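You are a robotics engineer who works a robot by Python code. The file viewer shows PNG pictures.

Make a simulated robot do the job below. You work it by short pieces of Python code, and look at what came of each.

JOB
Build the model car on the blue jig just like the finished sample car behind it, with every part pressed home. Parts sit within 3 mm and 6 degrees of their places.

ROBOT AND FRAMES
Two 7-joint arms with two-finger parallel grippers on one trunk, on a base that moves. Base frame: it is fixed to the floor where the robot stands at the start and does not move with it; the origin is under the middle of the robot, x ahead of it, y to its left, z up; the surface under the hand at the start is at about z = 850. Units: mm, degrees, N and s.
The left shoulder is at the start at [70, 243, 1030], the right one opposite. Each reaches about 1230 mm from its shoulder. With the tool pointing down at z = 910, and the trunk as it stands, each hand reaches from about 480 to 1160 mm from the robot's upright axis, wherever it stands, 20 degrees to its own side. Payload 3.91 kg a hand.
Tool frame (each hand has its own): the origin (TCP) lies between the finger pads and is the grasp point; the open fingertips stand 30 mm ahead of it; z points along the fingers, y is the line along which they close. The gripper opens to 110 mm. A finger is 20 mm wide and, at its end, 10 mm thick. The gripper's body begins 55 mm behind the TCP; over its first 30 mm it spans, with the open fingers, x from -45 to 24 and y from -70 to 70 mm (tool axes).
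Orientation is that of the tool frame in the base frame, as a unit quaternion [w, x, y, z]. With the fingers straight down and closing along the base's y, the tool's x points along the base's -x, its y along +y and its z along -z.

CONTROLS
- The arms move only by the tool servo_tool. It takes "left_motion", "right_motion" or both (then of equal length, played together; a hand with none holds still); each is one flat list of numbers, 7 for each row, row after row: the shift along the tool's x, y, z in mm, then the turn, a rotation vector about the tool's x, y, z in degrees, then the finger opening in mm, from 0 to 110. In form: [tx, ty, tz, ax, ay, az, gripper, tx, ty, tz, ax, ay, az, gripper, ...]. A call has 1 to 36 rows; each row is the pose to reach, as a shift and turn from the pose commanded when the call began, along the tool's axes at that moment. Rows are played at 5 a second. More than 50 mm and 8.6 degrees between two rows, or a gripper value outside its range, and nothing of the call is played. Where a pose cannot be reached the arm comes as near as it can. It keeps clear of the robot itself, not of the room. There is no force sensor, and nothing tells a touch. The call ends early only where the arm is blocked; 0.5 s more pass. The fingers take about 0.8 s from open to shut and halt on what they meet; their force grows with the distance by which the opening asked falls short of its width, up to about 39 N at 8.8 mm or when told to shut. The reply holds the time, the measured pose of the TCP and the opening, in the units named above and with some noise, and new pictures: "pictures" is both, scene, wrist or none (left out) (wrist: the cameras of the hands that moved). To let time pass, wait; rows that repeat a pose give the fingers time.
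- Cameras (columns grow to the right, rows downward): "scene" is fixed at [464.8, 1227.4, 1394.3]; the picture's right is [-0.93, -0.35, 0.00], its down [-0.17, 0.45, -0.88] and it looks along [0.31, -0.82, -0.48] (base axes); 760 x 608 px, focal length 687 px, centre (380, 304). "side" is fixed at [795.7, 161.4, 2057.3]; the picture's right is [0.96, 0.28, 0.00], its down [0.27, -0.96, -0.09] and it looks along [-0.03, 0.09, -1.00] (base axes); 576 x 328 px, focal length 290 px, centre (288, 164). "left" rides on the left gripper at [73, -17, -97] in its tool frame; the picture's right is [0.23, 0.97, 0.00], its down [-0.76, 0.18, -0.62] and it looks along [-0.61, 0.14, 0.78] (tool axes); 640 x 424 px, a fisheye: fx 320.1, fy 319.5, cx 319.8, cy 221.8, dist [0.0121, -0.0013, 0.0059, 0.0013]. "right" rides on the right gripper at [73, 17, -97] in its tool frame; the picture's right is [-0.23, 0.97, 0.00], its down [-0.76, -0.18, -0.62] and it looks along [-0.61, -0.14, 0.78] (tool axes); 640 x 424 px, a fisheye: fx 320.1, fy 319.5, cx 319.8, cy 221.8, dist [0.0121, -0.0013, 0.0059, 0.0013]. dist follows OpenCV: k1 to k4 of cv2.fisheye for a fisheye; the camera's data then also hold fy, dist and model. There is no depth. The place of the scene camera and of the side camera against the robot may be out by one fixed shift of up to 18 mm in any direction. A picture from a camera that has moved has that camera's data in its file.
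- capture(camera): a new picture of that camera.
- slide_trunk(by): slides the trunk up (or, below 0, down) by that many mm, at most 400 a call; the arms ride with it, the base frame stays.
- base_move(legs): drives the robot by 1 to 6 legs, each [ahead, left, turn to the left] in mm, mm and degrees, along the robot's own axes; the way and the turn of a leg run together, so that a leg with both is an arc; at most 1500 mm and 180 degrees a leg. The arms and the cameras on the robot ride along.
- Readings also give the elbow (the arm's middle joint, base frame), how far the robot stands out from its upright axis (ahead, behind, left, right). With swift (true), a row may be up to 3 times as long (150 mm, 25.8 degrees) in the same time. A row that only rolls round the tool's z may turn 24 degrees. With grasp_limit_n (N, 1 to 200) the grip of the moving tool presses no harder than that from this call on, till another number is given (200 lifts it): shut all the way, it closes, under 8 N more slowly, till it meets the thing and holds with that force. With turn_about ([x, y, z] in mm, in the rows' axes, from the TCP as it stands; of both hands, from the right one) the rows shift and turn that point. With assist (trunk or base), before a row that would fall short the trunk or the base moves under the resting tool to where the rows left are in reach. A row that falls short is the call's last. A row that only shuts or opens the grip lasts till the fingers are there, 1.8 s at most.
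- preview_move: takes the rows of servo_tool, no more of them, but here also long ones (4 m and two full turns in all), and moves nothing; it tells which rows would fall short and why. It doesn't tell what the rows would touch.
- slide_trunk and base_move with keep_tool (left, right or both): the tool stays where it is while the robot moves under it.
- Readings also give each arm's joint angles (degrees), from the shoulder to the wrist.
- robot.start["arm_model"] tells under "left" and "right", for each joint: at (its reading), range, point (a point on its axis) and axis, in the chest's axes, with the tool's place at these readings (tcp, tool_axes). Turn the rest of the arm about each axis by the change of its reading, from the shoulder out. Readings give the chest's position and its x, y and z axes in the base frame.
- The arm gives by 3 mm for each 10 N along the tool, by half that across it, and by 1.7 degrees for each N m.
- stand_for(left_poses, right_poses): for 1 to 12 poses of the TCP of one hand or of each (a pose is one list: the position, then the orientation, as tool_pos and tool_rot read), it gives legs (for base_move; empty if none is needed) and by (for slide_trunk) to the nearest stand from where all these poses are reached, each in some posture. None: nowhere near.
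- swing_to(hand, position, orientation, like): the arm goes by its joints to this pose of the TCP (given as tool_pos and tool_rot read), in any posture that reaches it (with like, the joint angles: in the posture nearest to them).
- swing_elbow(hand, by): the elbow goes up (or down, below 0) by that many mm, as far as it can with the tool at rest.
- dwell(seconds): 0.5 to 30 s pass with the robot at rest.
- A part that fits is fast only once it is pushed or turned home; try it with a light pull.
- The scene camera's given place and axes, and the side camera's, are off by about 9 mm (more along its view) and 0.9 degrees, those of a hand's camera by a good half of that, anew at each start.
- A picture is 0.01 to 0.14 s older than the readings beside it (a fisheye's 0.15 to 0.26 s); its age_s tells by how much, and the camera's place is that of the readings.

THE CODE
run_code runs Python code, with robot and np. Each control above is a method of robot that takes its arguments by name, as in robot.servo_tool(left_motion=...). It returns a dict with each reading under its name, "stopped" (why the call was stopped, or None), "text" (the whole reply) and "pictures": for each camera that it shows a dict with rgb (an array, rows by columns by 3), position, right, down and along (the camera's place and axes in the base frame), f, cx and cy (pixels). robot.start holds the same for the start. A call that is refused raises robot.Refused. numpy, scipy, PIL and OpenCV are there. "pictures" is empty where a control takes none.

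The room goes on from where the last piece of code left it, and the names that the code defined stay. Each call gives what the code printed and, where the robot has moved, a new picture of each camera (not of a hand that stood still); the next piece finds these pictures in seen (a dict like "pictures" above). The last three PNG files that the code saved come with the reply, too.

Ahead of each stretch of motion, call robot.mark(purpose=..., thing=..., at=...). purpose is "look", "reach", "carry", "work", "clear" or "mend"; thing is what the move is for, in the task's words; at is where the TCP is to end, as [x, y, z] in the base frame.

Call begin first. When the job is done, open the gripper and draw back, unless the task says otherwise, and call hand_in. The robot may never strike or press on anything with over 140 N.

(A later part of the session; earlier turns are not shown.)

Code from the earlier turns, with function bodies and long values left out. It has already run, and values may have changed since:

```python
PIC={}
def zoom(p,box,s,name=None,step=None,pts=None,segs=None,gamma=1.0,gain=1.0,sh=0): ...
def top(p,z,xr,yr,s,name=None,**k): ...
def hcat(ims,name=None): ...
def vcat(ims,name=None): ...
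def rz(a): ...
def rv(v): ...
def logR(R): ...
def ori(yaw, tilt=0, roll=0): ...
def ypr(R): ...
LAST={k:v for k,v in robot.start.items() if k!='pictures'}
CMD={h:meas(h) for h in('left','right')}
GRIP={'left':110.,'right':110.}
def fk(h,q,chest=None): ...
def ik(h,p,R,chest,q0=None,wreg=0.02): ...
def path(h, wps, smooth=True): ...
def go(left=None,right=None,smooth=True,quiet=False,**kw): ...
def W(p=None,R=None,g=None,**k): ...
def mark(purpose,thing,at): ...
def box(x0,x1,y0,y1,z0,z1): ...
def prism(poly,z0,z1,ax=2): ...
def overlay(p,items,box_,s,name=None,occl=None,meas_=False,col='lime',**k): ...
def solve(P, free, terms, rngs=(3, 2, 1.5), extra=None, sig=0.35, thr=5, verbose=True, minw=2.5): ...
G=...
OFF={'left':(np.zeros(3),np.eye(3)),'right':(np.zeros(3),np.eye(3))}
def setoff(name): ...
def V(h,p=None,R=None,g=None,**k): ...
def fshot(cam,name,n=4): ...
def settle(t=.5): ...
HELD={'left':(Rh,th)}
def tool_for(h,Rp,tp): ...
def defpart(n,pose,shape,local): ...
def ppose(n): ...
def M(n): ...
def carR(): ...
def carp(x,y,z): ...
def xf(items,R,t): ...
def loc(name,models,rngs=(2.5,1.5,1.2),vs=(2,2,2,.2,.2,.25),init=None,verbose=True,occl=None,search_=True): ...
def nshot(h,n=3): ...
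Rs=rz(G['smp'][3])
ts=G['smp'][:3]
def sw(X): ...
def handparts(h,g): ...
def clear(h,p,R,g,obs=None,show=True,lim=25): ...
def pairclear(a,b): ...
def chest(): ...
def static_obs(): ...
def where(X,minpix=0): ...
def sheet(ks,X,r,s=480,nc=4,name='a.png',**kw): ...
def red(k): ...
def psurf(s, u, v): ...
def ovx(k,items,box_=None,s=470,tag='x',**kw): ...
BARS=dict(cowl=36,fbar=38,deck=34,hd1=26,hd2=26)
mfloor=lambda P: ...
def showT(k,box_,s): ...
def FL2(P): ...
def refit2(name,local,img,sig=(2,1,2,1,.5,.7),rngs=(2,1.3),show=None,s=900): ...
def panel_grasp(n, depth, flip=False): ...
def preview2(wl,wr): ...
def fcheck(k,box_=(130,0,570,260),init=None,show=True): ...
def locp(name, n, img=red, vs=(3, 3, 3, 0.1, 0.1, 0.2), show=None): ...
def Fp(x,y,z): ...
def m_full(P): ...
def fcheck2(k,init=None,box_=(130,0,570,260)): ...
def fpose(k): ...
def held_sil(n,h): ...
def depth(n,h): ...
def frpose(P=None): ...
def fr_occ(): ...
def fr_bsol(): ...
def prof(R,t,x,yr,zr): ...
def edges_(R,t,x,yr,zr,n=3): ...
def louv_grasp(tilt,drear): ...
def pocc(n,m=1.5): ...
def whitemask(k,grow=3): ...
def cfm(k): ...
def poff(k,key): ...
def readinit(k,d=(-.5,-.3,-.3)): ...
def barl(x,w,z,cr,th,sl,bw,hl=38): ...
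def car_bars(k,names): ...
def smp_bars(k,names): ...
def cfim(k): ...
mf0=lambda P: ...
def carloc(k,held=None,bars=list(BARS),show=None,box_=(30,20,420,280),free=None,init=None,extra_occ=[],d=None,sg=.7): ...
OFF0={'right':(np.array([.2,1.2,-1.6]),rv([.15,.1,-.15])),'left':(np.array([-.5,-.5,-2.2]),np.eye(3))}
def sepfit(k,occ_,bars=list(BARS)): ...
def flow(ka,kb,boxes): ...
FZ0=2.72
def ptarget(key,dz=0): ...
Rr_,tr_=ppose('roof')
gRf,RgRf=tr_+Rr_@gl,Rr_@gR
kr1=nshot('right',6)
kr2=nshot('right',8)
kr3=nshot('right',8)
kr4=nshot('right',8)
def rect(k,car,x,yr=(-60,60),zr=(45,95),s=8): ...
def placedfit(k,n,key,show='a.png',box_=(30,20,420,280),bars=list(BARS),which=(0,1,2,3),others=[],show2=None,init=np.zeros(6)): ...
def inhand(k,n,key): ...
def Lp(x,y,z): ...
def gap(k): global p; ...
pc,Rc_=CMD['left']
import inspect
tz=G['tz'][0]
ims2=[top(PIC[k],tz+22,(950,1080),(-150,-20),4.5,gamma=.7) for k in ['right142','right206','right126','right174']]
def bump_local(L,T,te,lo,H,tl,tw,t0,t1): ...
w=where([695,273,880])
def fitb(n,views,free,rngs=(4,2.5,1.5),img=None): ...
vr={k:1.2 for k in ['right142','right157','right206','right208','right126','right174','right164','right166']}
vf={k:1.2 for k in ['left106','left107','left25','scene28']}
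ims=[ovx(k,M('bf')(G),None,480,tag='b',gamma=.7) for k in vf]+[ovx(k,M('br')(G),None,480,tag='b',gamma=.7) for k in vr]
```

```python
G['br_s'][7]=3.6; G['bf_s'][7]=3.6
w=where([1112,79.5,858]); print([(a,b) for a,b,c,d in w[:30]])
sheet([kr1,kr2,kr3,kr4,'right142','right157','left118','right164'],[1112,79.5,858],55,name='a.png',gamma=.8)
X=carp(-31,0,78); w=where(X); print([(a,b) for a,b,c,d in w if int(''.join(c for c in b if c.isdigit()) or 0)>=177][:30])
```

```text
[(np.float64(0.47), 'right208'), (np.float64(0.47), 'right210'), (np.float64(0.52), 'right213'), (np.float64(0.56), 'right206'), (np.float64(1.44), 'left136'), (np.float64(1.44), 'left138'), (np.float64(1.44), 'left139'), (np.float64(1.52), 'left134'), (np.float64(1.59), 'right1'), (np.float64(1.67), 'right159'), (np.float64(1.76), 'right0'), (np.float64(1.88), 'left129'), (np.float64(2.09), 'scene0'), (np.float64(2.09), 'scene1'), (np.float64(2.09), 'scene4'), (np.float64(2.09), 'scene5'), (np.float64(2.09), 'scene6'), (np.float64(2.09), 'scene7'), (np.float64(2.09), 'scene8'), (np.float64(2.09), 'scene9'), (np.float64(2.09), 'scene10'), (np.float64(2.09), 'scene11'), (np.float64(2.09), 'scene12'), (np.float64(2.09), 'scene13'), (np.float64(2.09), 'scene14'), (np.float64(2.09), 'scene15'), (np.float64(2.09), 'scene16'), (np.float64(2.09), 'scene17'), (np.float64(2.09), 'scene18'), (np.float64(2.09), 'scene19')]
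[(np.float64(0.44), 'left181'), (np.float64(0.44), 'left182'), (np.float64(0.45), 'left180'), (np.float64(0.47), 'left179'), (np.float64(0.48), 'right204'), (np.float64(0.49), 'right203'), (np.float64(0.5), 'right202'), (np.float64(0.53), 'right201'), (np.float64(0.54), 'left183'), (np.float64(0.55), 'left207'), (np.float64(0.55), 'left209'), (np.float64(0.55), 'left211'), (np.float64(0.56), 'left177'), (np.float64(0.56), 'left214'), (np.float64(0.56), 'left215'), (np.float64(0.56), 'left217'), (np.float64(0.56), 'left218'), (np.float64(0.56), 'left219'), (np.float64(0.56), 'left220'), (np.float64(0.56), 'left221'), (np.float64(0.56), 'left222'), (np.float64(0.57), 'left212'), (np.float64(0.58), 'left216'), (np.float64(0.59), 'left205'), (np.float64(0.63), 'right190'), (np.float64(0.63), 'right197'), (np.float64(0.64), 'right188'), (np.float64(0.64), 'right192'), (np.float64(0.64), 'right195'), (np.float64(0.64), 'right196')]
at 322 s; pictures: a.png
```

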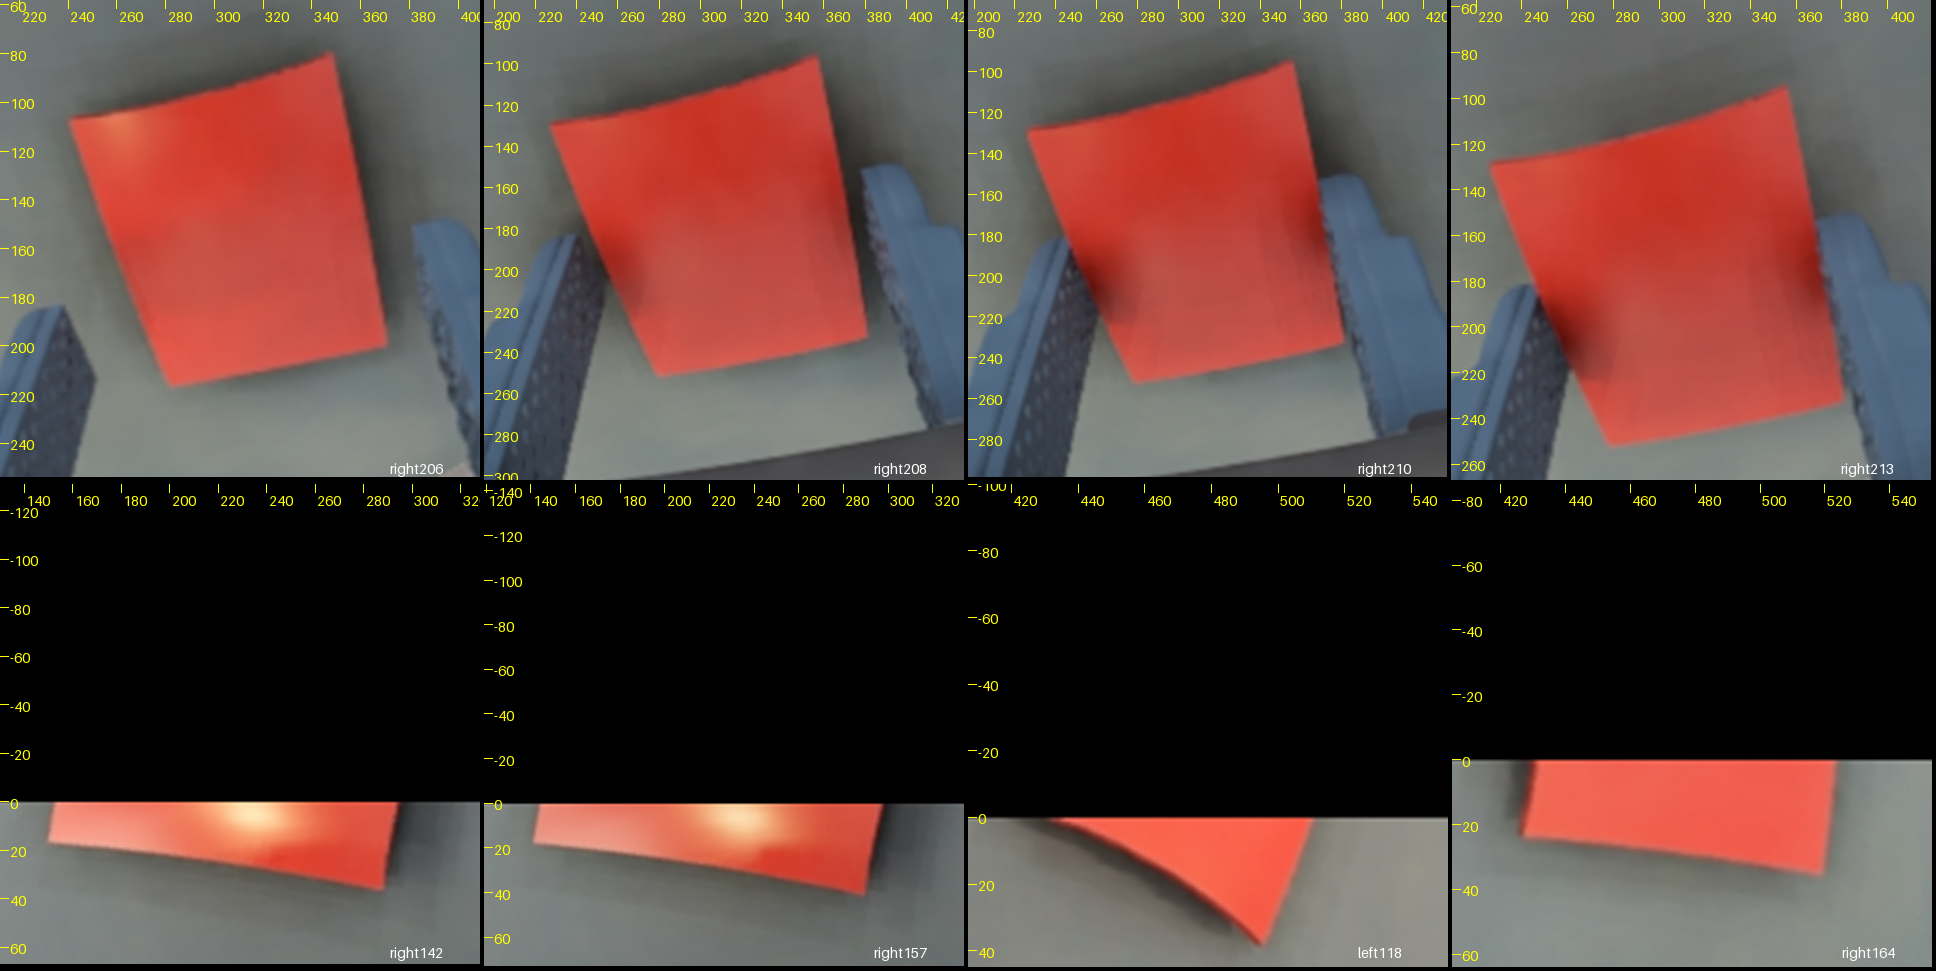

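```python
Xs=sw([-31,0,80]); w=where(Xs); print([(a,b) for a,b,c,d in w[:14]])
sheet([b for a,b,c,d in w[:8]],Xs,60,name='a.png',gamma=.8)
sheet(['left181','left183','right204','right201','left207','left211','left177','left222'],carp(-31,0,78),60,name='b.png',gamma=1.)
print(FZ0,G['sr'],G['roof_s'],G['pth'])
```

```text
[(np.float64(0.53), 'leftA'), (np.float64(0.53), 'leftAu'), (np.float64(0.63), 'leftB'), (np.float64(0.63), 'leftBu'), (np.float64(1.05), 'left129'), (np.float64(1.51), 'left1'), (np.float64(1.6), 'scene0'), (np.float64(1.6), 'scene1'), (np.float64(1.6), 'scene4'), (np.float64(1.6), 'scene5'), (np.float64(1.6), 'scene6'), (np.float64(1.6), 'scene7'), (np.float64(1.6), 'scene8'), (np.float64(1.6), 'scene9')]
2.72 [-31.63   0.4   74.2    0.  ] [57.13 37.52 35.81 37.53  8.59 11.72  8.68  1.75] [1.69]
at 322 s; pictures: a.png, b.png
```

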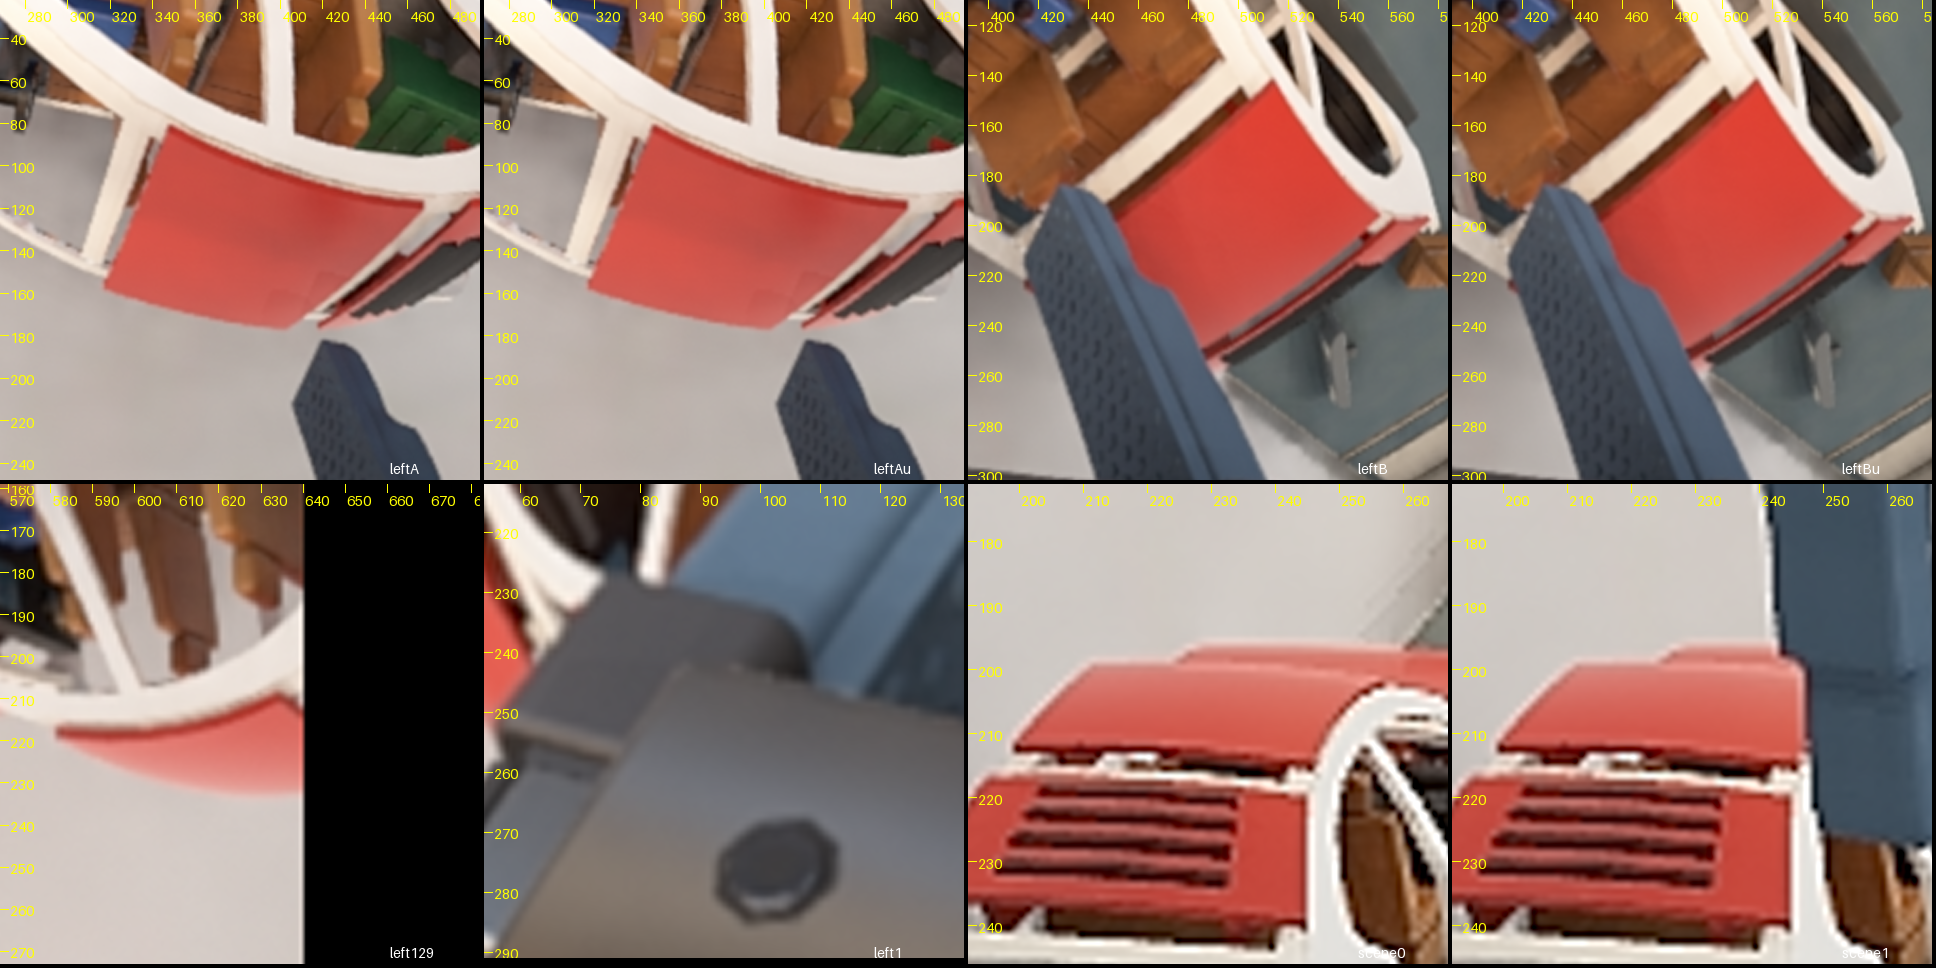

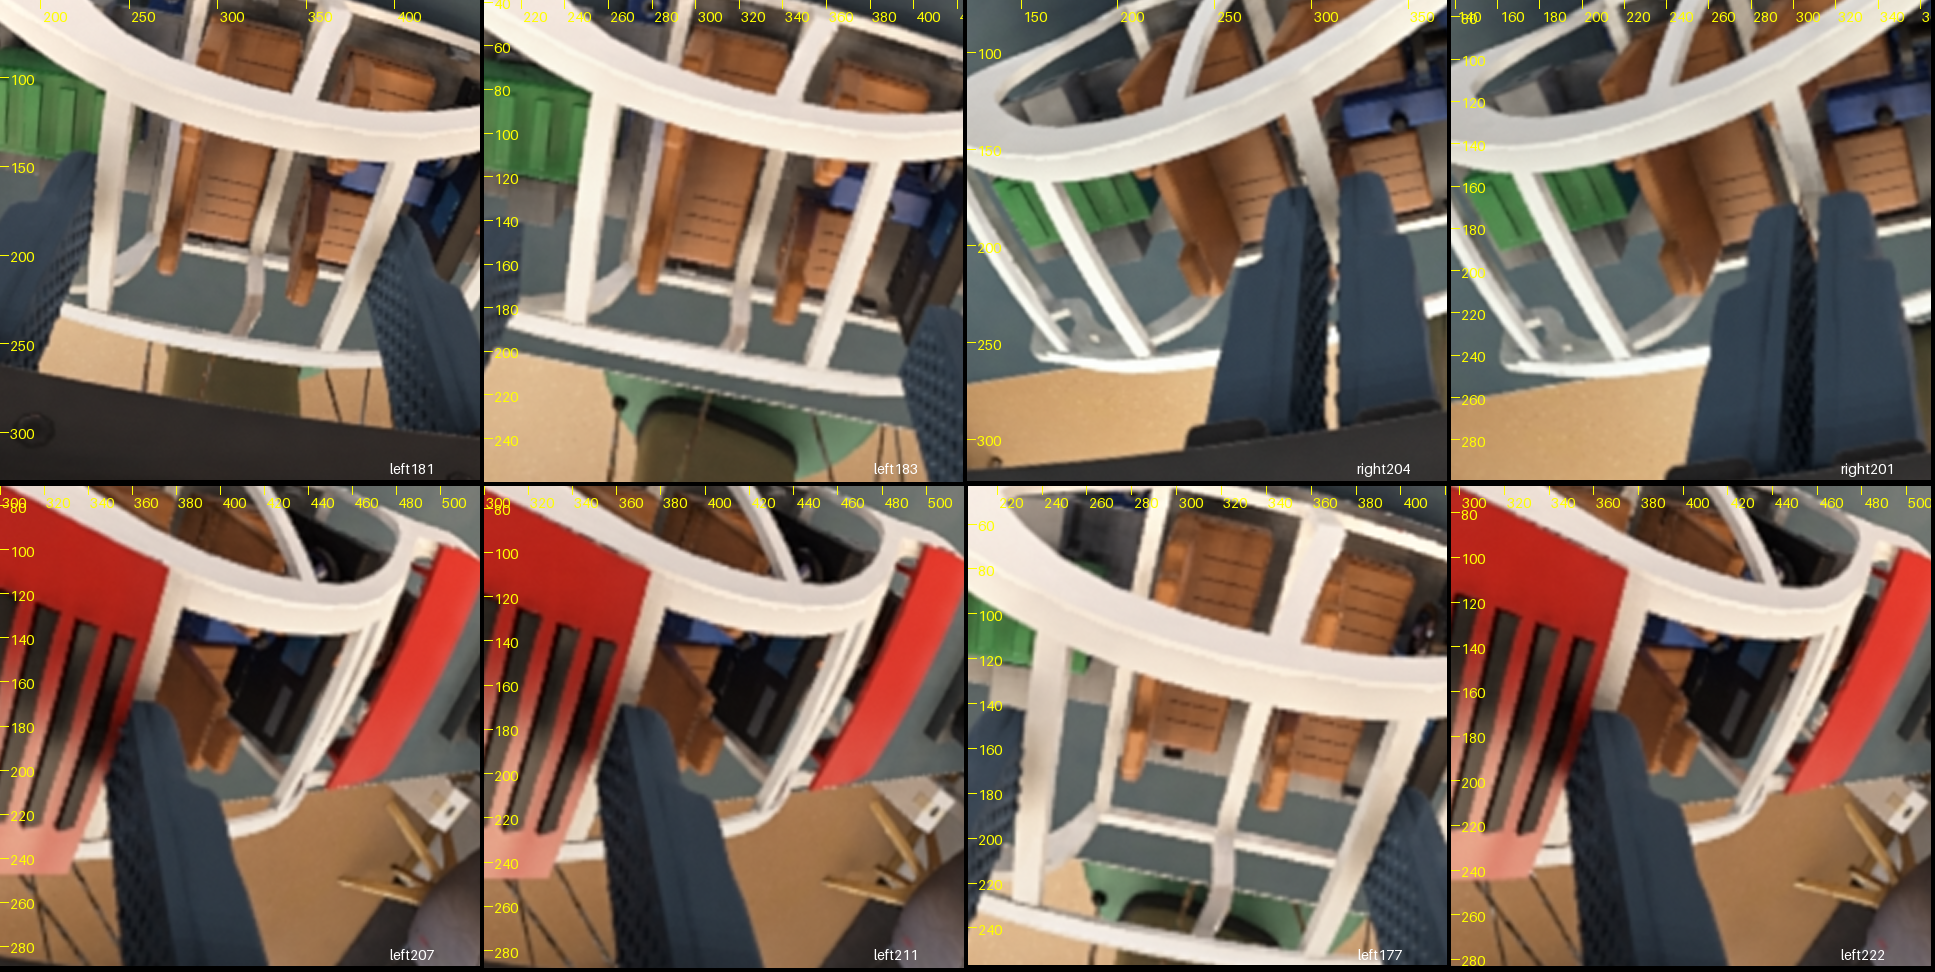

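```python
def psurf3(s,u,v):
    X=psurf(s,u,v); u=np.asarray(u,float); c=u*(1-u*u)
    X[...,1]+=np.asarray(v)*s[8]*c; X[...,2]+=s[9]*c+s[10]*u*u*(1-u*u); X[...,1]+=np.asarray(v)*s[11]*u*u*(1-u*u); return X
def psil3(s,C,th):
    t=np.linspace(-1,1,17); out=[]
    for i,(cur,inn) in enumerate([(psurf3(s,t,-1),psurf(s,0,-.9)),(psurf3(s,t,1),psurf(s,0,.9)),(psurf3(s,-1,t),psurf(s,-.9,0)),(psurf3(s,1,t),psurf(s,.9,0))]):
        m=cur[8]; n=m-inn; n[2]=0; vis_=(C-m)@n>0
        out.append(('L',cur-[0,0,th*vis_]))
    return out
def rfit(views,R,t,sig):
    G['r3']=np.r_[G['roof_s'],0,0,0,0]; fr={'r3':[1,1,1,1,sig,1,sig,.5,1,1,.5,.5]}; terms=[]
    for k in views:
        G['b_'+k]=np.r_[G.get('x_'+k,np.zeros(3))]; G['r3y']=np.zeros(1)
        def c(P,k=k):
            q=dict(PIC[k]); q.pop('imask',None); q['position']=q['position']+P['b_'+k]; q['rgbf']=red(k); return q
        C=(PIC[k]['position']-t)@R
        terms.append((k,c,lambda P,C=C:xf(psil3(P['r3'],C,P['pth'][0]),R@rz(P['r3y'][0]),t),True)); fr['b_'+k]=(1.5,0)
    fr['r3y']=.5
    solve(G,fr,terms,(3,2,1.3))
R,t=ppose('roof'); rfit([kr1,kr2],R,t,.3)
rfit([kr1,kr2,'right142','right164','left118'],R,t,.5)
ts_=sw([G['sr'][0],G['sr'][1],G['sr'][2]]); rfit(['leftA','leftB'],Rs,ts_,.5)
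```

```text
right206:144/0.11 right208:171/0.12
   r3 [57.21 37.37 35.69 37.62  8.61 11.78  8.65  1.98 -0.17  0.06  0.13 -0.06] +- [0.34 0.28 0.22 0.27 0.26 0.31 0.26 0.31 0.24 0.35 0.44 0.35]
   b_right206 [ 0.07 -0.02  0.04] +- [0.42 0.22 0.91]
   b_right208 [ 0.07 -0.02  0.05] +- [0.42 0.21 0.73]
   r3y [-0.02] +- [0.08]
right206:145/0.11 right208:171/0.13 right142:62/0.07 right164:44/0.09 left118:33/0.13
   r3 [57.26 37.45 35.73 37.66  8.63 11.75  8.62  1.99 -0.12  0.08  0.14 -0.1 ] +- [0.27 0.21 0.17 0.23 0.37 0.38 0.38 0.29 0.22 0.37 0.43 0.33]
   b_right206 [-0.02  0.02  0.21] +- [0.32 0.17 0.68]
   b_right208 [-0.03  0.02  0.2 ] +- [0.32 0.17 0.56]
   b_right142 [ 0.48  1.3  -0.17] +- [0.18 0.13 0.83]
   b_right164 [-0.08 -1.46 -0.45] +- [0.61 0.15 0.89]
   b_left118 [-0.29 -0.79  0.42] +- [0.49 0.76 1.24]
   r3y [-0.02] +- [0.07]
leftA:124/0.12 leftB:71/0.16
   r3 [57.15 37.94 36.01 37.81  8.61 11.68  8.72  1.84 -0.02  0.16  0.23 -0.1 ] +- [0.42 0.4  0.24 0.32 0.37 0.38 0.37 0.23 0.39 0.32 0.41 0.42]
   b_leftA [-1.01 -0.83  0.77] +- [0.72 0.45 0.55]
   b_leftB [-0.29  1.3  -1.21] +- [0.21 0.87 0.78]
   r3y [-0.07] +- [0.17]
at 322 s; pictures: none, as the robot has not moved
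```

```python
def ikseq(h,poses,q0=None,n=6,pr=True):
    q=np.array(q0 if q0 is not None else LAST[h+'_joint angles'],float); p0,R0,_=fk(h,q,chest())
    for p,R in poses:
        p=np.array(p,float); w=logR(R0.T@R)
        for s in np.linspace(0,1,n+1)[1:]:
            q,e1,e2=ik(h,p0+(p-p0)*s,R0@rv(w*s),chest(),q0=q,wreg=0.01)
        p0,R0=p,R
        if pr: print(h,p.round(),ypr(R).round(),'q',q.round(),'err %.1f %.1f'%(e1,e2))
    return q
ikseq('left',[([800,600,1050],ori(-90,10)),([985,742,885],ori(-7,20)),([850,620,885],ori(-76,20)),([850,620,950],ori(10,0)),([850,620,880],ori(103.8,0)),([850,300,1000],ori(103.8,0)),(carp(137,0,17),ori(103.8,0))])
ikseq('right',[([800,200,1050],ori(13.8,0)),([687,304,1010],ori(13.8,0)),([850,100,1000],ori(-100,0)),([1015,-80,880],ori(-231,0)),([850,100,1000],ori(-150,0)),([760,450,1050],ori(-76,0)),(carp(-155,0,17),ori(-76.2,0))])
ikseq('right',[([850,100,1000],ori(-100,0)),([800,100,950],ori(-200,0)),(carp(137,0,17),ori(-256.2,0))])
print(chest())
```

```text
left [ 800.  600. 1050.] [-90.  10.   0.] q [ 111.   77.  -92.   97.  106. -104.  -67.] err 0.0 0.0
left [985. 742. 885.] [-7. 20.  0.] q [ 82.  69. -74.  72.  86. -77.  -5.] err 0.0 0.0
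left [850. 620. 885.] [-76.  20.  -0.] q [ 81.  78. -76.  92. 106. -86. -62.] err 0.0 0.0
left [850. 620. 950.] [10. -0.  0.] q [103.  74. -94.  94.  94. -98.  30.] err 0.0 0.0
left [850. 620. 880.] [104.  -0.   0.] q [ 94.  75. -90.  95.  91. -93. 124.] err 0.0 0.0
left [ 850.  300. 1000.] [104.  -0.   0.] q [ 115.   55. -105.  108.  105.  -92.  155.] err 0.0 0.0
left [728. 140. 917.] [104.  -0.   0.] q [ 136.   36. -134.  125.  115.  -61.  172.] err 0.0 0.0
right [ 800.  200. 1050.] [14. -0.  0.] q [ 116.    9.  -98.   92.  -64.   85. -113.] err 0.0 0.0
right [ 687.  304. 1010.] [14. -0.  0.] q [ 115.   -1.  -96.   96.  -65.   82. -100.] err 0.0 0.0
right [ 850.  100. 1000.] [-100.   -0.    0.] q [ 113.   17. -102.   96.  -68.   84.   -5.] err 0.0 0.0
right [1015.  -80.  880.] [129.  -0.   0.] q [ 101.   27. -103.   82.  -79.   84.  104.] err 0.0 0.0
right [ 850.  100. 1000.] [-150.   -0.    0.] q [ 113.   17. -102.   96.  -68.   84.   45.] err 0.0 0.0
right [ 760.  450. 1050.] [-76.  -0.   0.] q [115. -18. -96.  65. -63.  88. -22.] err 0.0 0.0
right [658. 423. 917.] [-76.  -0.   0.] q [107. -14. -96.  86. -73.  81.  -6.] err 0.0 0.0
right [ 850.  100. 1000.] [-100.   -0.    0.] q [ 113.   17. -102.   96.  -68.   84.   -5.] err 0.0 0.0
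right [800. 100. 950.] [160.  -0.   0.] q [ 111.   19. -102.  104.  -72.   80.  101.] err 0.0 0.0
right [728. 140. 917.] [104.  -0.   0.] q [ 122.   12. -114.  110.  -64.   66.  162.] err 0.0 0.0
(array([ 136.1,    2.9, 1030.7]), array([[ 1.  , -0.  ,  0.01],
       [ 0.  ,  1.  ,  0.  ],
       [-0.01, -0.  ,  1.  ]]))
at 322 s; pictures: none, as the robot has not moved
```

```python
def ptool(X,R,d=21): return np.array(X)-R[:,2]*d
for h,pre in (('left',[([850,500,1000],ori(-76,0))]),('right',[([850,100,1000],ori(-76,0))])):
    q=ikseq(h,pre,pr=False)
    for tl in (-40,-55,-65):
        R=ori(-76.2,tl); ikseq(h,[(ptool(carp(135,0,0),R),R)],q0=q)
for h,pre in (('left',[([850,500,1000],ori(-76,0)),([850,500,1000],ori(10,0)),([850,400,1000],ori(100,0))]),('right',[([850,100,1000],ori(-100,0)),([800,100,950],ori(-200,0))])):
    q=ikseq(h,pre,pr=False)
    for tl in (-5,0,10,20):
        R=ori(103.8,tl); ikseq(h,[(ptool(carp(135,0,0),R),R)],q0=q)
X=carp(126,0,0); w=where(X); print([(a,b,tuple(((d-G['car'][:3])@carR()).round())) for a,b,c,d in w if ((d-G['car'][:3])@carR())[0]>135][:20])
Xs=sw([130,0,0]); w=where(Xs); print([(a,b,tuple(((d-ts)@Rs).round())) for a,b,c,d in w][:8])
```

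```text
left [730. 128. 916.] [-76. -40.   0.] q [ 124.   24. -125.  117.  112. -101.    1.] err 0.0 0.0
left [731. 125. 912.] [-76. -55.   0.] q [ 126.   14. -133.  114.  117. -105.   -0.] err 0.0 0.0
left [732. 123. 909.] [-76. -65.  -0.] q [ 127.    8. -138.  112.  119. -109.   -2.] err 0.0 0.0
right [730. 128. 916.] [-76. -40.   0.] q [ 85.  30. -81. 116. -77.  60. -21.] err 0.0 0.0
right [731. 125. 912.] [-76. -55.   0.] q [ 75.  33. -74. 117. -75.  52. -28.] err 0.0 0.0
right [732. 123. 909.] [-76. -65.  -0.] q [ 68.  33. -69. 117. -71.  47. -35.] err 0.0 0.0
left [727. 143. 921.] [104.  -5.   0.] q [ 134.   41. -132.  126.  113.  -60.  172.] err 0.0 0.0
left [727. 141. 921.] [104.  -0.   0.] q [ 136.   37. -134.  125.  115.  -62.  172.] err 0.0 0.0
left [728. 138. 921.] [104.  10.   0.] q [ 138.   29. -137.  123.  118.  -66.  172.] err 0.0 0.0
left [729. 135. 920.] [104.  20.   0.] q [ 138.   23. -139.  121.  120.  -71.  172.] err 0.0 0.0
right [727. 143. 921.] [104.  -5.   0.] q [ 123.    9. -115.  109.  -64.   69.  163.] err 0.0 0.0
right [727. 141. 921.] [104.  -0.   0.] q [ 122.   11. -114.  110.  -64.   66.  162.] err 0.0 0.0
right [728. 138. 921.] [104.  10.   0.] q [ 120.   16. -113.  112.  -63.   58.  160.] err 0.0 0.0
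right [729. 135. 920.] [104.  20.   0.] q [ 119.   19. -114.  113.  -60.   50.  156.] err 0.0 0.0
[(np.float64(0.49), 'right131', (np.float64(187.0), np.float64(-22.0), np.float64(144.0))), (np.float64(0.5), 'right130', (np.float64(186.0), np.float64(-22.0), np.float64(146.0))), (np.float64(0.56), 'right128', (np.float64(188.0), np.float64(-20.0), np.float64(167.0))), (np.float64(0.58), 'right7', (np.float64(222.0), np.float64(-80.0), np.float64(136.0))), (np.float64(0.61), 'right194', (np.float64(136.0), np.float64(79.0), np.float64(177.0))), (np.float64(0.84), 'right135', (np.float64(254.0), np.float64(139.0), np.float64(192.0))), (np.float64(0.84), 'right137', (np.float64(254.0), np.float64(139.0), np.float64(192.0))), (np.float64(0.85), 'right3', (np.float64(249.0), np.float64(-45.0), np.float64(239.0))), (np.float64(0.85), 'right4', (np.float64(249.0), np.float64(-44.0), np.float64(239.0))), (np.float64(0.85), 'right5', (np.float64(249.0), np.float64(-44.0), np.float64(239.0))), (np.float64(0.85), 'right6', (np.float64(249.0), np.float64(-43.0), np.float64(239.0))), (np.float64(0.86), 'right2', (np.float64(248.0), np.float64(-45.0), np.float64(241.0))), (np.float64(0.9), 'right140', (np.float64(269.0), np.float64(137.0), np.float64(208.0)))]
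[(np.float64(0.94), 'left11', (np.float64(-83.0), np.float64(-172.0), np.float64(122.0))), (np.float64(1.13), 'left134', (np.float64(-27.0), np.float64(-300.0), np.float64(129.0))), (np.float64(1.42), 'left129', (np.float64(-180.0), np.float64(-293.0), np.float64(154.0))), (np.float64(1.6), 'right1', (np.float64(441.0), np.float64(-199.0), np.float64(355.0))), (np.float64(1.74), 'right0', (np.float64(412.0), np.float64(-321.0), np.float64(356.0))), (np.float64(1.85), 'scene0', (np.float64(-992.0), np.float64(-369.0), np.float64(467.0))), (np.float64(1.85), 'scene1', (np.float64(-992.0), np.float64(-369.0), np.float64(467.0))), (np.float64(1.85), 'scene4', (np.float64(-992.0), np.float64(-369.0), np.float64(467.0)))]
at 322 s; pictures: none, as the robot has not moved
```

```python
HELD['right']=(RgRf.T@Rr_, RgRf.T@(tr_-gRf)); print(HELD['right'])
refit2(kr4,held_sil('roof','right'),red,show=(190,70,410,270))
print(HELD['right'],logR(HELD['right'][0]@(RgRf.T@Rr_).T))
Rt_,tt_=ptarget('sr')
for fl in (0,180):
    p,R=tool_for('right',Rt_@rz(fl),tt_); print(fl,p,ypr(R))
def bump_grasp(n,camout,tilt,x=3,z=15):
    Rb,tb=ppose(n); R=ori(G[n][2]+(180 if camout else 0),tilt); return ptool(tb+Rb@np.array([x,0,z]),R),R
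gB,RB=bump_grasp('bf',False,22); print(gB); clear('left',gB,RB,110,lim=40); hB=gB-RB[:,2]*35; clear('left',hB,RB,110,lim=40)
print(min((P@RB.T+gB)[:,2].min() for P in handparts('left',110).values())-G['tz'])
```

```text
(array([[-0.,  1.,  0.],
       [ 1.,  0.,  0.],
       [ 0., -0., -1.]]), array([ 0.  , -0.02, 37.29]))
right213:144/0.13
   h [-0.02 -0.6  -0.23  0.46 -0.17 -0.19] +- [0.12 0.08 0.19 0.31 0.16 0.11]
held [-0.02 -0.61 37.06]
(array([[ 0.  ,  1.  ,  0.  ],
       [ 1.  , -0.  ,  0.01],
       [ 0.01,  0.  , -1.  ]]), array([-0.02, -0.61, 37.06])) [ 0.46 -0.17 -0.19]
0 [ 687.62  303.63 1010.72] [-166.26   -0.19    0.56]
180 [ 687.67  304.18 1010.72] [13.74 -0.16  0.53]
[988.79 742.53 883.86]
left [989. 743. 884.] [-6.96 22.   -0.  ] [(2.0, 'fing', 'table'), (28.6, 'body', 'wall'), (30.4, 'fing', 'wall')]
left [976. 744. 916.] [-6.96 22.   -0.  ] [(34.5, 'fing', 'table')]
[1.61]
at 322 s; pictures: a.png
```

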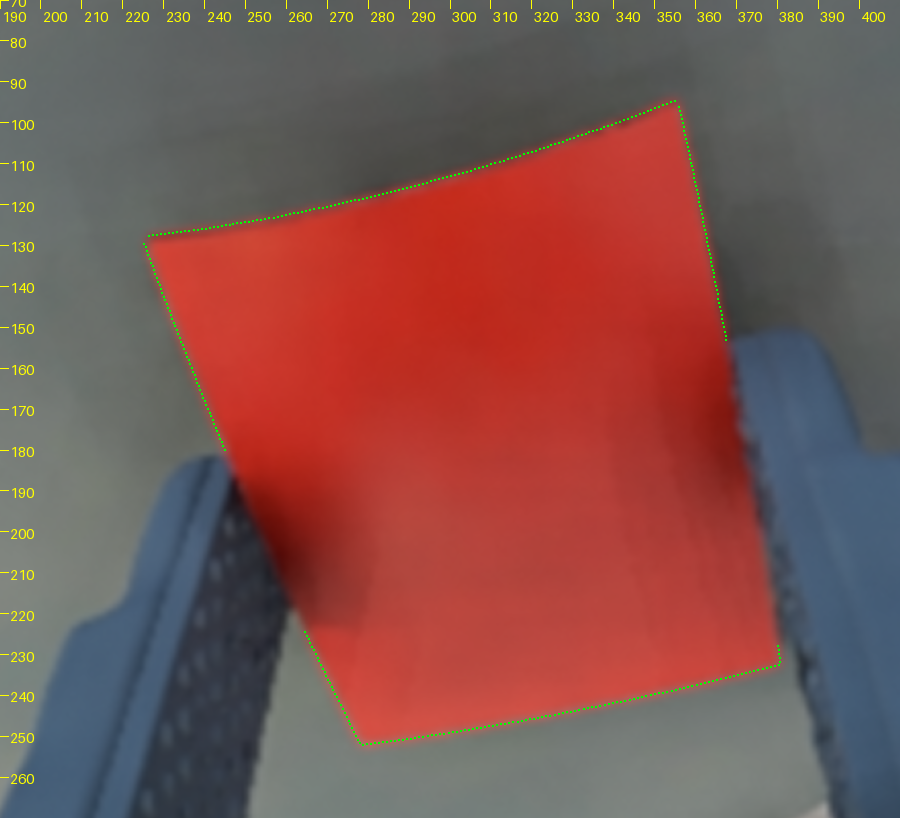

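```python
OFF['right']=(np.array(OFF0['right'],float) if not isinstance(OFF0['right'],tuple) else OFF0['right'][0],np.eye(3)); print(OFF['right'],OFF['left'])
p0=pc+[0,0,-1.5]
wl0=[W(p0,Rc_,n=1),W(g=43,n=1),W(g=43,n=2)]
pRf,RRf=tool_for('right',Rt_@rz(180),tt_)
wl=[W(p0-Rc_[:,2]*25,g=43,v=15),W([720,470,1075],ori(-125,0,12),g=80),W([870,670,1020],ori(-45,14),g=110),V('left',hB-RB[:,2]*25,RB,110),V('left',hB,RB,110,v=20)]
wr=[W([1085,68,975],v=30),W([940,70,1055],ori(0,0),v=30),W([740,240,1070],RRf,v=28),V('right',pRf+[0,0,30],RRf,v=25),V('right',pRf+[0,0,13],RRf,v=12)]
sv=(dict(CMD),dict(GRIP)); CMD['left']=(p0,Rc_); GRIP['left']=43
a,b=path('left',wl),path('right',wr); print(len(a),len(b),pairclear(a,b))
obs=static_obs(); print(obs.keys())
for r in a[2:]: 
    o=clear('left',r[0],r[1],r[2],obs,show=False,lim=30)
    if o: print('L',r[0].round(),o)
for r in b:
    o=clear('right',r[0],r[1],56,obs,show=False,lim=30)
    if o: print('R',r[0].round(),o)
CMD.update(sv[0]); GRIP.update(sv[1])
preview2(wl,wr)
```

```text
(array([ 0.2,  1.2, -1.6]), array([[1., 0., 0.],
       [0., 1., 0.],
       [0., 0., 1.]])) (array([ 0.3, -1.1, -2.7]), array([[ 1.,  0.,  0.],
       [-0.,  1.,  0.],
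       [-0., -0.,  1.]]))
25 24 [376, 373, 367, 353, 342, 329, 315, 310, 304, 297, 299, 307, 315, 308, 298, 286, 280, 283, 291, 302, 316, 323, 334, 340, 340]
dict_keys(['smp_low', 'smp_mid', 'smp_top', 'plinth', 'table', 'wall'])
R [1108.   77.  918.] [(29.9, 'body', 'wall')]
every row is in reach
at 322 s; pictures: scene, side
```

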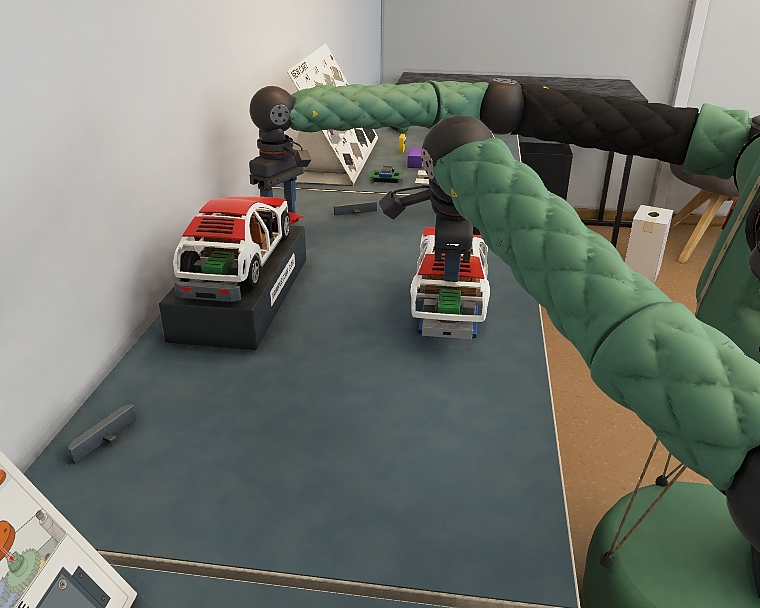

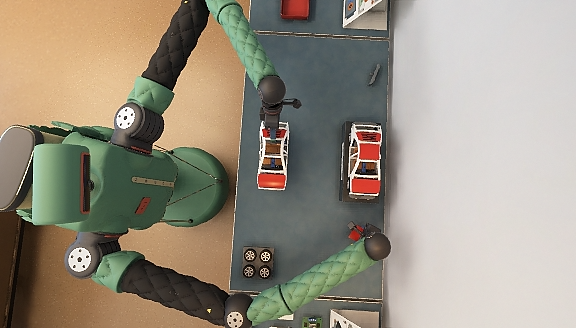

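```python
mark('clear','louvre',p0-Rc_[:,2]*25)
go(left=wl0,smooth=False)
mark('carry','roof',pRf+[0,0,13])
go(left=wl,right=wr); settle()
kl=nshot('left'); kr=nshot('right'); fshot('scene','scene29',6); print(kl,kr)
refit2(kr,held_sil('roof','right'),red)
hcat([zoom(PIC[kl],(0,0,640,424),1.5,gamma=.8),zoom(PIC[kr],(0,0,640,424),1.5,gamma=.9)],'a.png')
```

```text
left [671.6 371.9 998.9] [-166.21    0.14   27.13] w 43.5 | err [0.95 1.45 2.03] [-0.05 -0.03 -0.03] | q [ 107.   85.  -89.  130.  116.  -79. -120.]
left [975.4 745.1 916.1] [-7.16 21.82  0.21] w 109.5 | err [-0.67  2.08  2.49] [ 0.32  0.   -0.02] | q [ 103.   72. -100.   76.   94.  -72.   -3.]
right [ 686.4  303.5 1023.7] [13.78 -0.17  0.48] w 55.9 | err [-1.47 -1.88  1.58] [-0.05  0.01  0.04] | q [103.  -1. -81.  97. -77.  96. -94.]
left223 right224
right224:142/0.14
   h [-0.54 -0.11  0.68 -0.01 -0.3  -0.04] +- [0.12 0.08 0.19 0.31 0.17 0.11]
held [-0.56 -0.72 37.74]
at 329 s; pictures: scene, right, left, side, a.png
```

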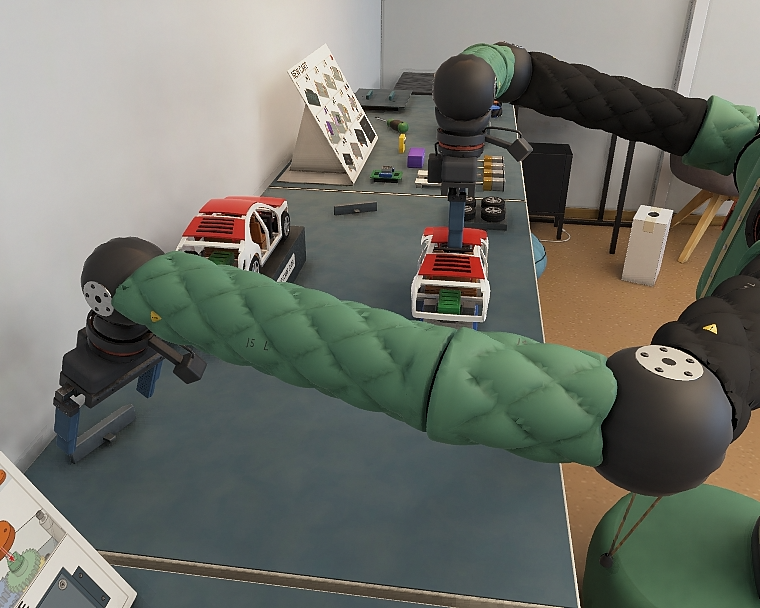

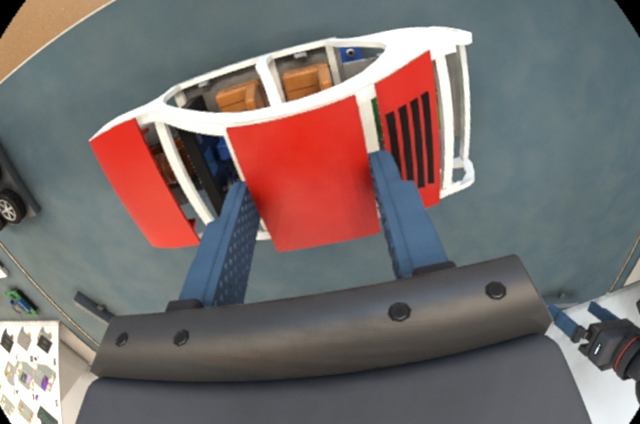

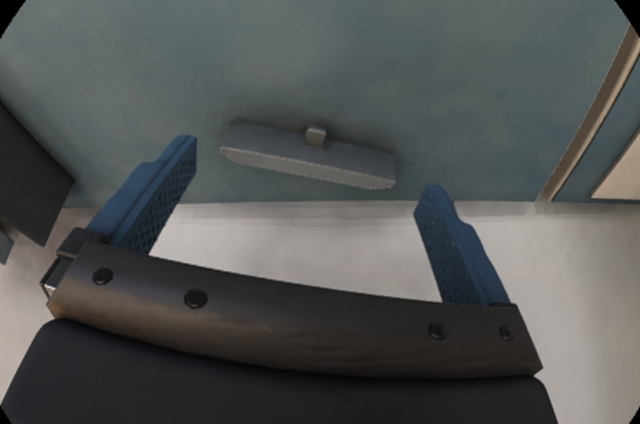

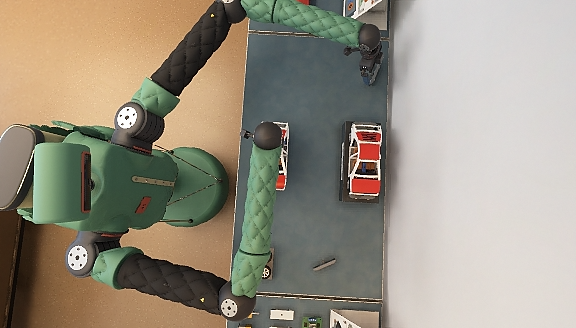

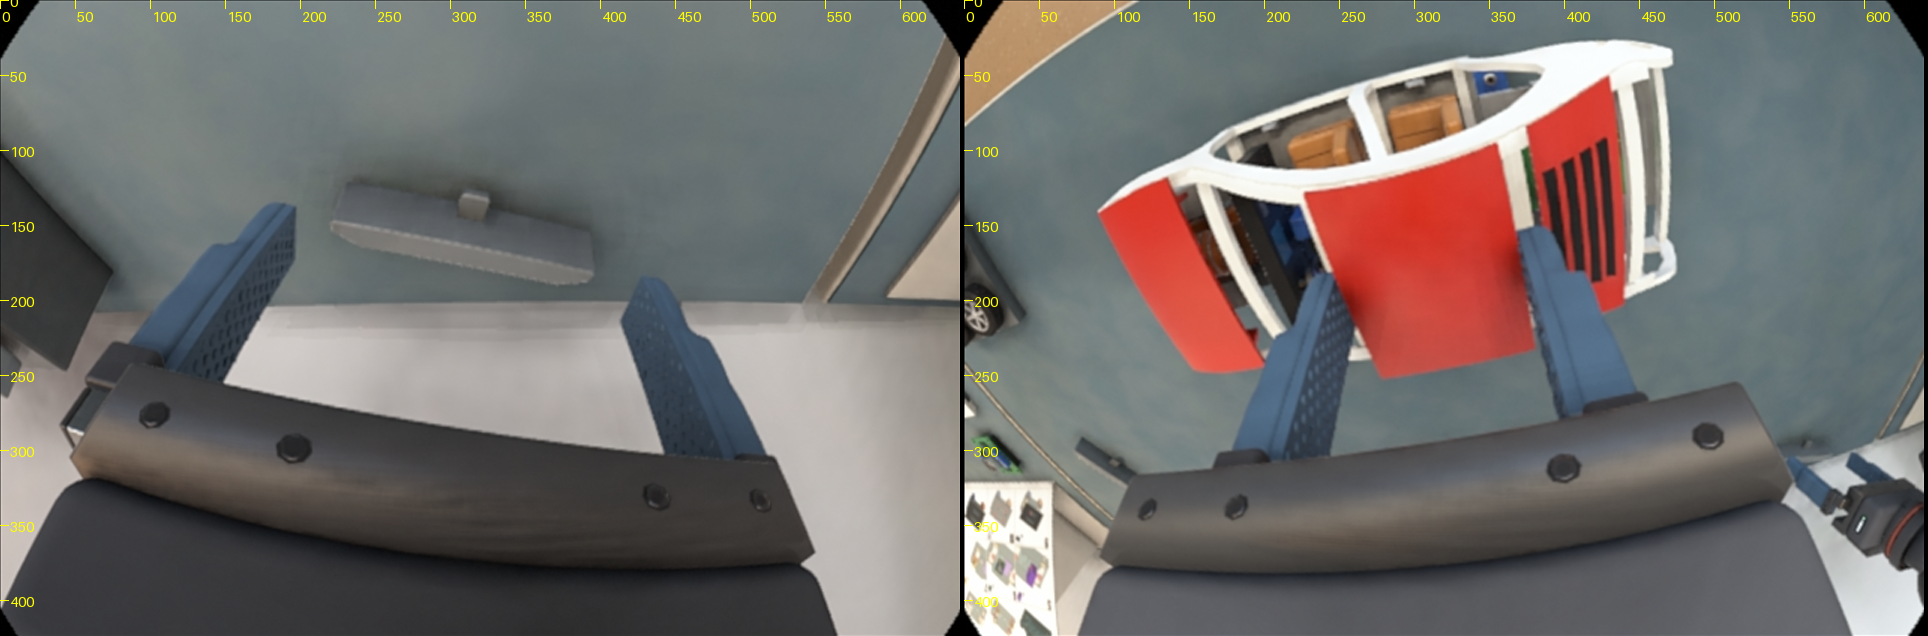

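```python
HELD['right']=(HELD['right'][0],np.array([-.15,-.63,37.2]))
hl=xf(pocc('hood',.5),*ptarget('sh'))+xf(pocc('louv',.5),*ptarget('sl'))
O0=OFF['right']
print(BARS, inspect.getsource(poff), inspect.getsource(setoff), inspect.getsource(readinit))
carloc(kr,'roof',show='a.png',box_=(80,15,490,270),extra_occ=hl); print(OFF['right'][0],logR(OFF['right'][1])); poff(kr,'sr')
loc(kl,[M('bf')],vs=(3,3,3,.1,.1,.2)); print(OFF['left'][0],logR(OFF['left'][1])); overlay(PIC[kl],M('bf')(G),None,1200,'b.png',gamma=.8)
bx=(408,235,495,325)
hcat([zoom(PIC[k],bx,7) for k in ('scene23','scene27','scene29')],'c.png')
```

```text
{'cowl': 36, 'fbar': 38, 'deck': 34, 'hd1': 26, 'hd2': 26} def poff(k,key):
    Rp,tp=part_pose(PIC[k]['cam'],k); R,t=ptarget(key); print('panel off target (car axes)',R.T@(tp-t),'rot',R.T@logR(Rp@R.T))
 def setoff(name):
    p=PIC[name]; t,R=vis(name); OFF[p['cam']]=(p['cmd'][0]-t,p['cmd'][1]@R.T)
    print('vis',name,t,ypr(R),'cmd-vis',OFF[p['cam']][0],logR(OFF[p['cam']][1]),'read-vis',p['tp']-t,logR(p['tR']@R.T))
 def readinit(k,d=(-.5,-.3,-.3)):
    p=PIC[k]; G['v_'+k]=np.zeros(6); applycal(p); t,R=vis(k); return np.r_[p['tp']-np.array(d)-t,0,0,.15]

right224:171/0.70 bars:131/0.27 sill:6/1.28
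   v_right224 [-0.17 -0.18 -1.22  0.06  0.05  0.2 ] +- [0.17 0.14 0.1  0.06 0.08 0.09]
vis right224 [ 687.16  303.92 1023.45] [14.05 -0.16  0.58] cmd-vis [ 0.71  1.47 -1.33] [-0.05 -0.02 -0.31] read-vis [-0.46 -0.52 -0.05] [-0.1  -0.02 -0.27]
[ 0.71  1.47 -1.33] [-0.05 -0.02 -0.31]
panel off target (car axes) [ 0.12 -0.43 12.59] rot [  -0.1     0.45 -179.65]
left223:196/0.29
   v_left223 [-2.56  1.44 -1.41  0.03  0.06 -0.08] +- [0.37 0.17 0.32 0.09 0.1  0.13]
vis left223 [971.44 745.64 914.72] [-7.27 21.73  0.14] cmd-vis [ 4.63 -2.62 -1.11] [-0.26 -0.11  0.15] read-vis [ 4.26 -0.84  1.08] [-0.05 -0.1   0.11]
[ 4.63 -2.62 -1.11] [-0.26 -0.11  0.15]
at 329 s; pictures: a.png, b.png, c.png
```

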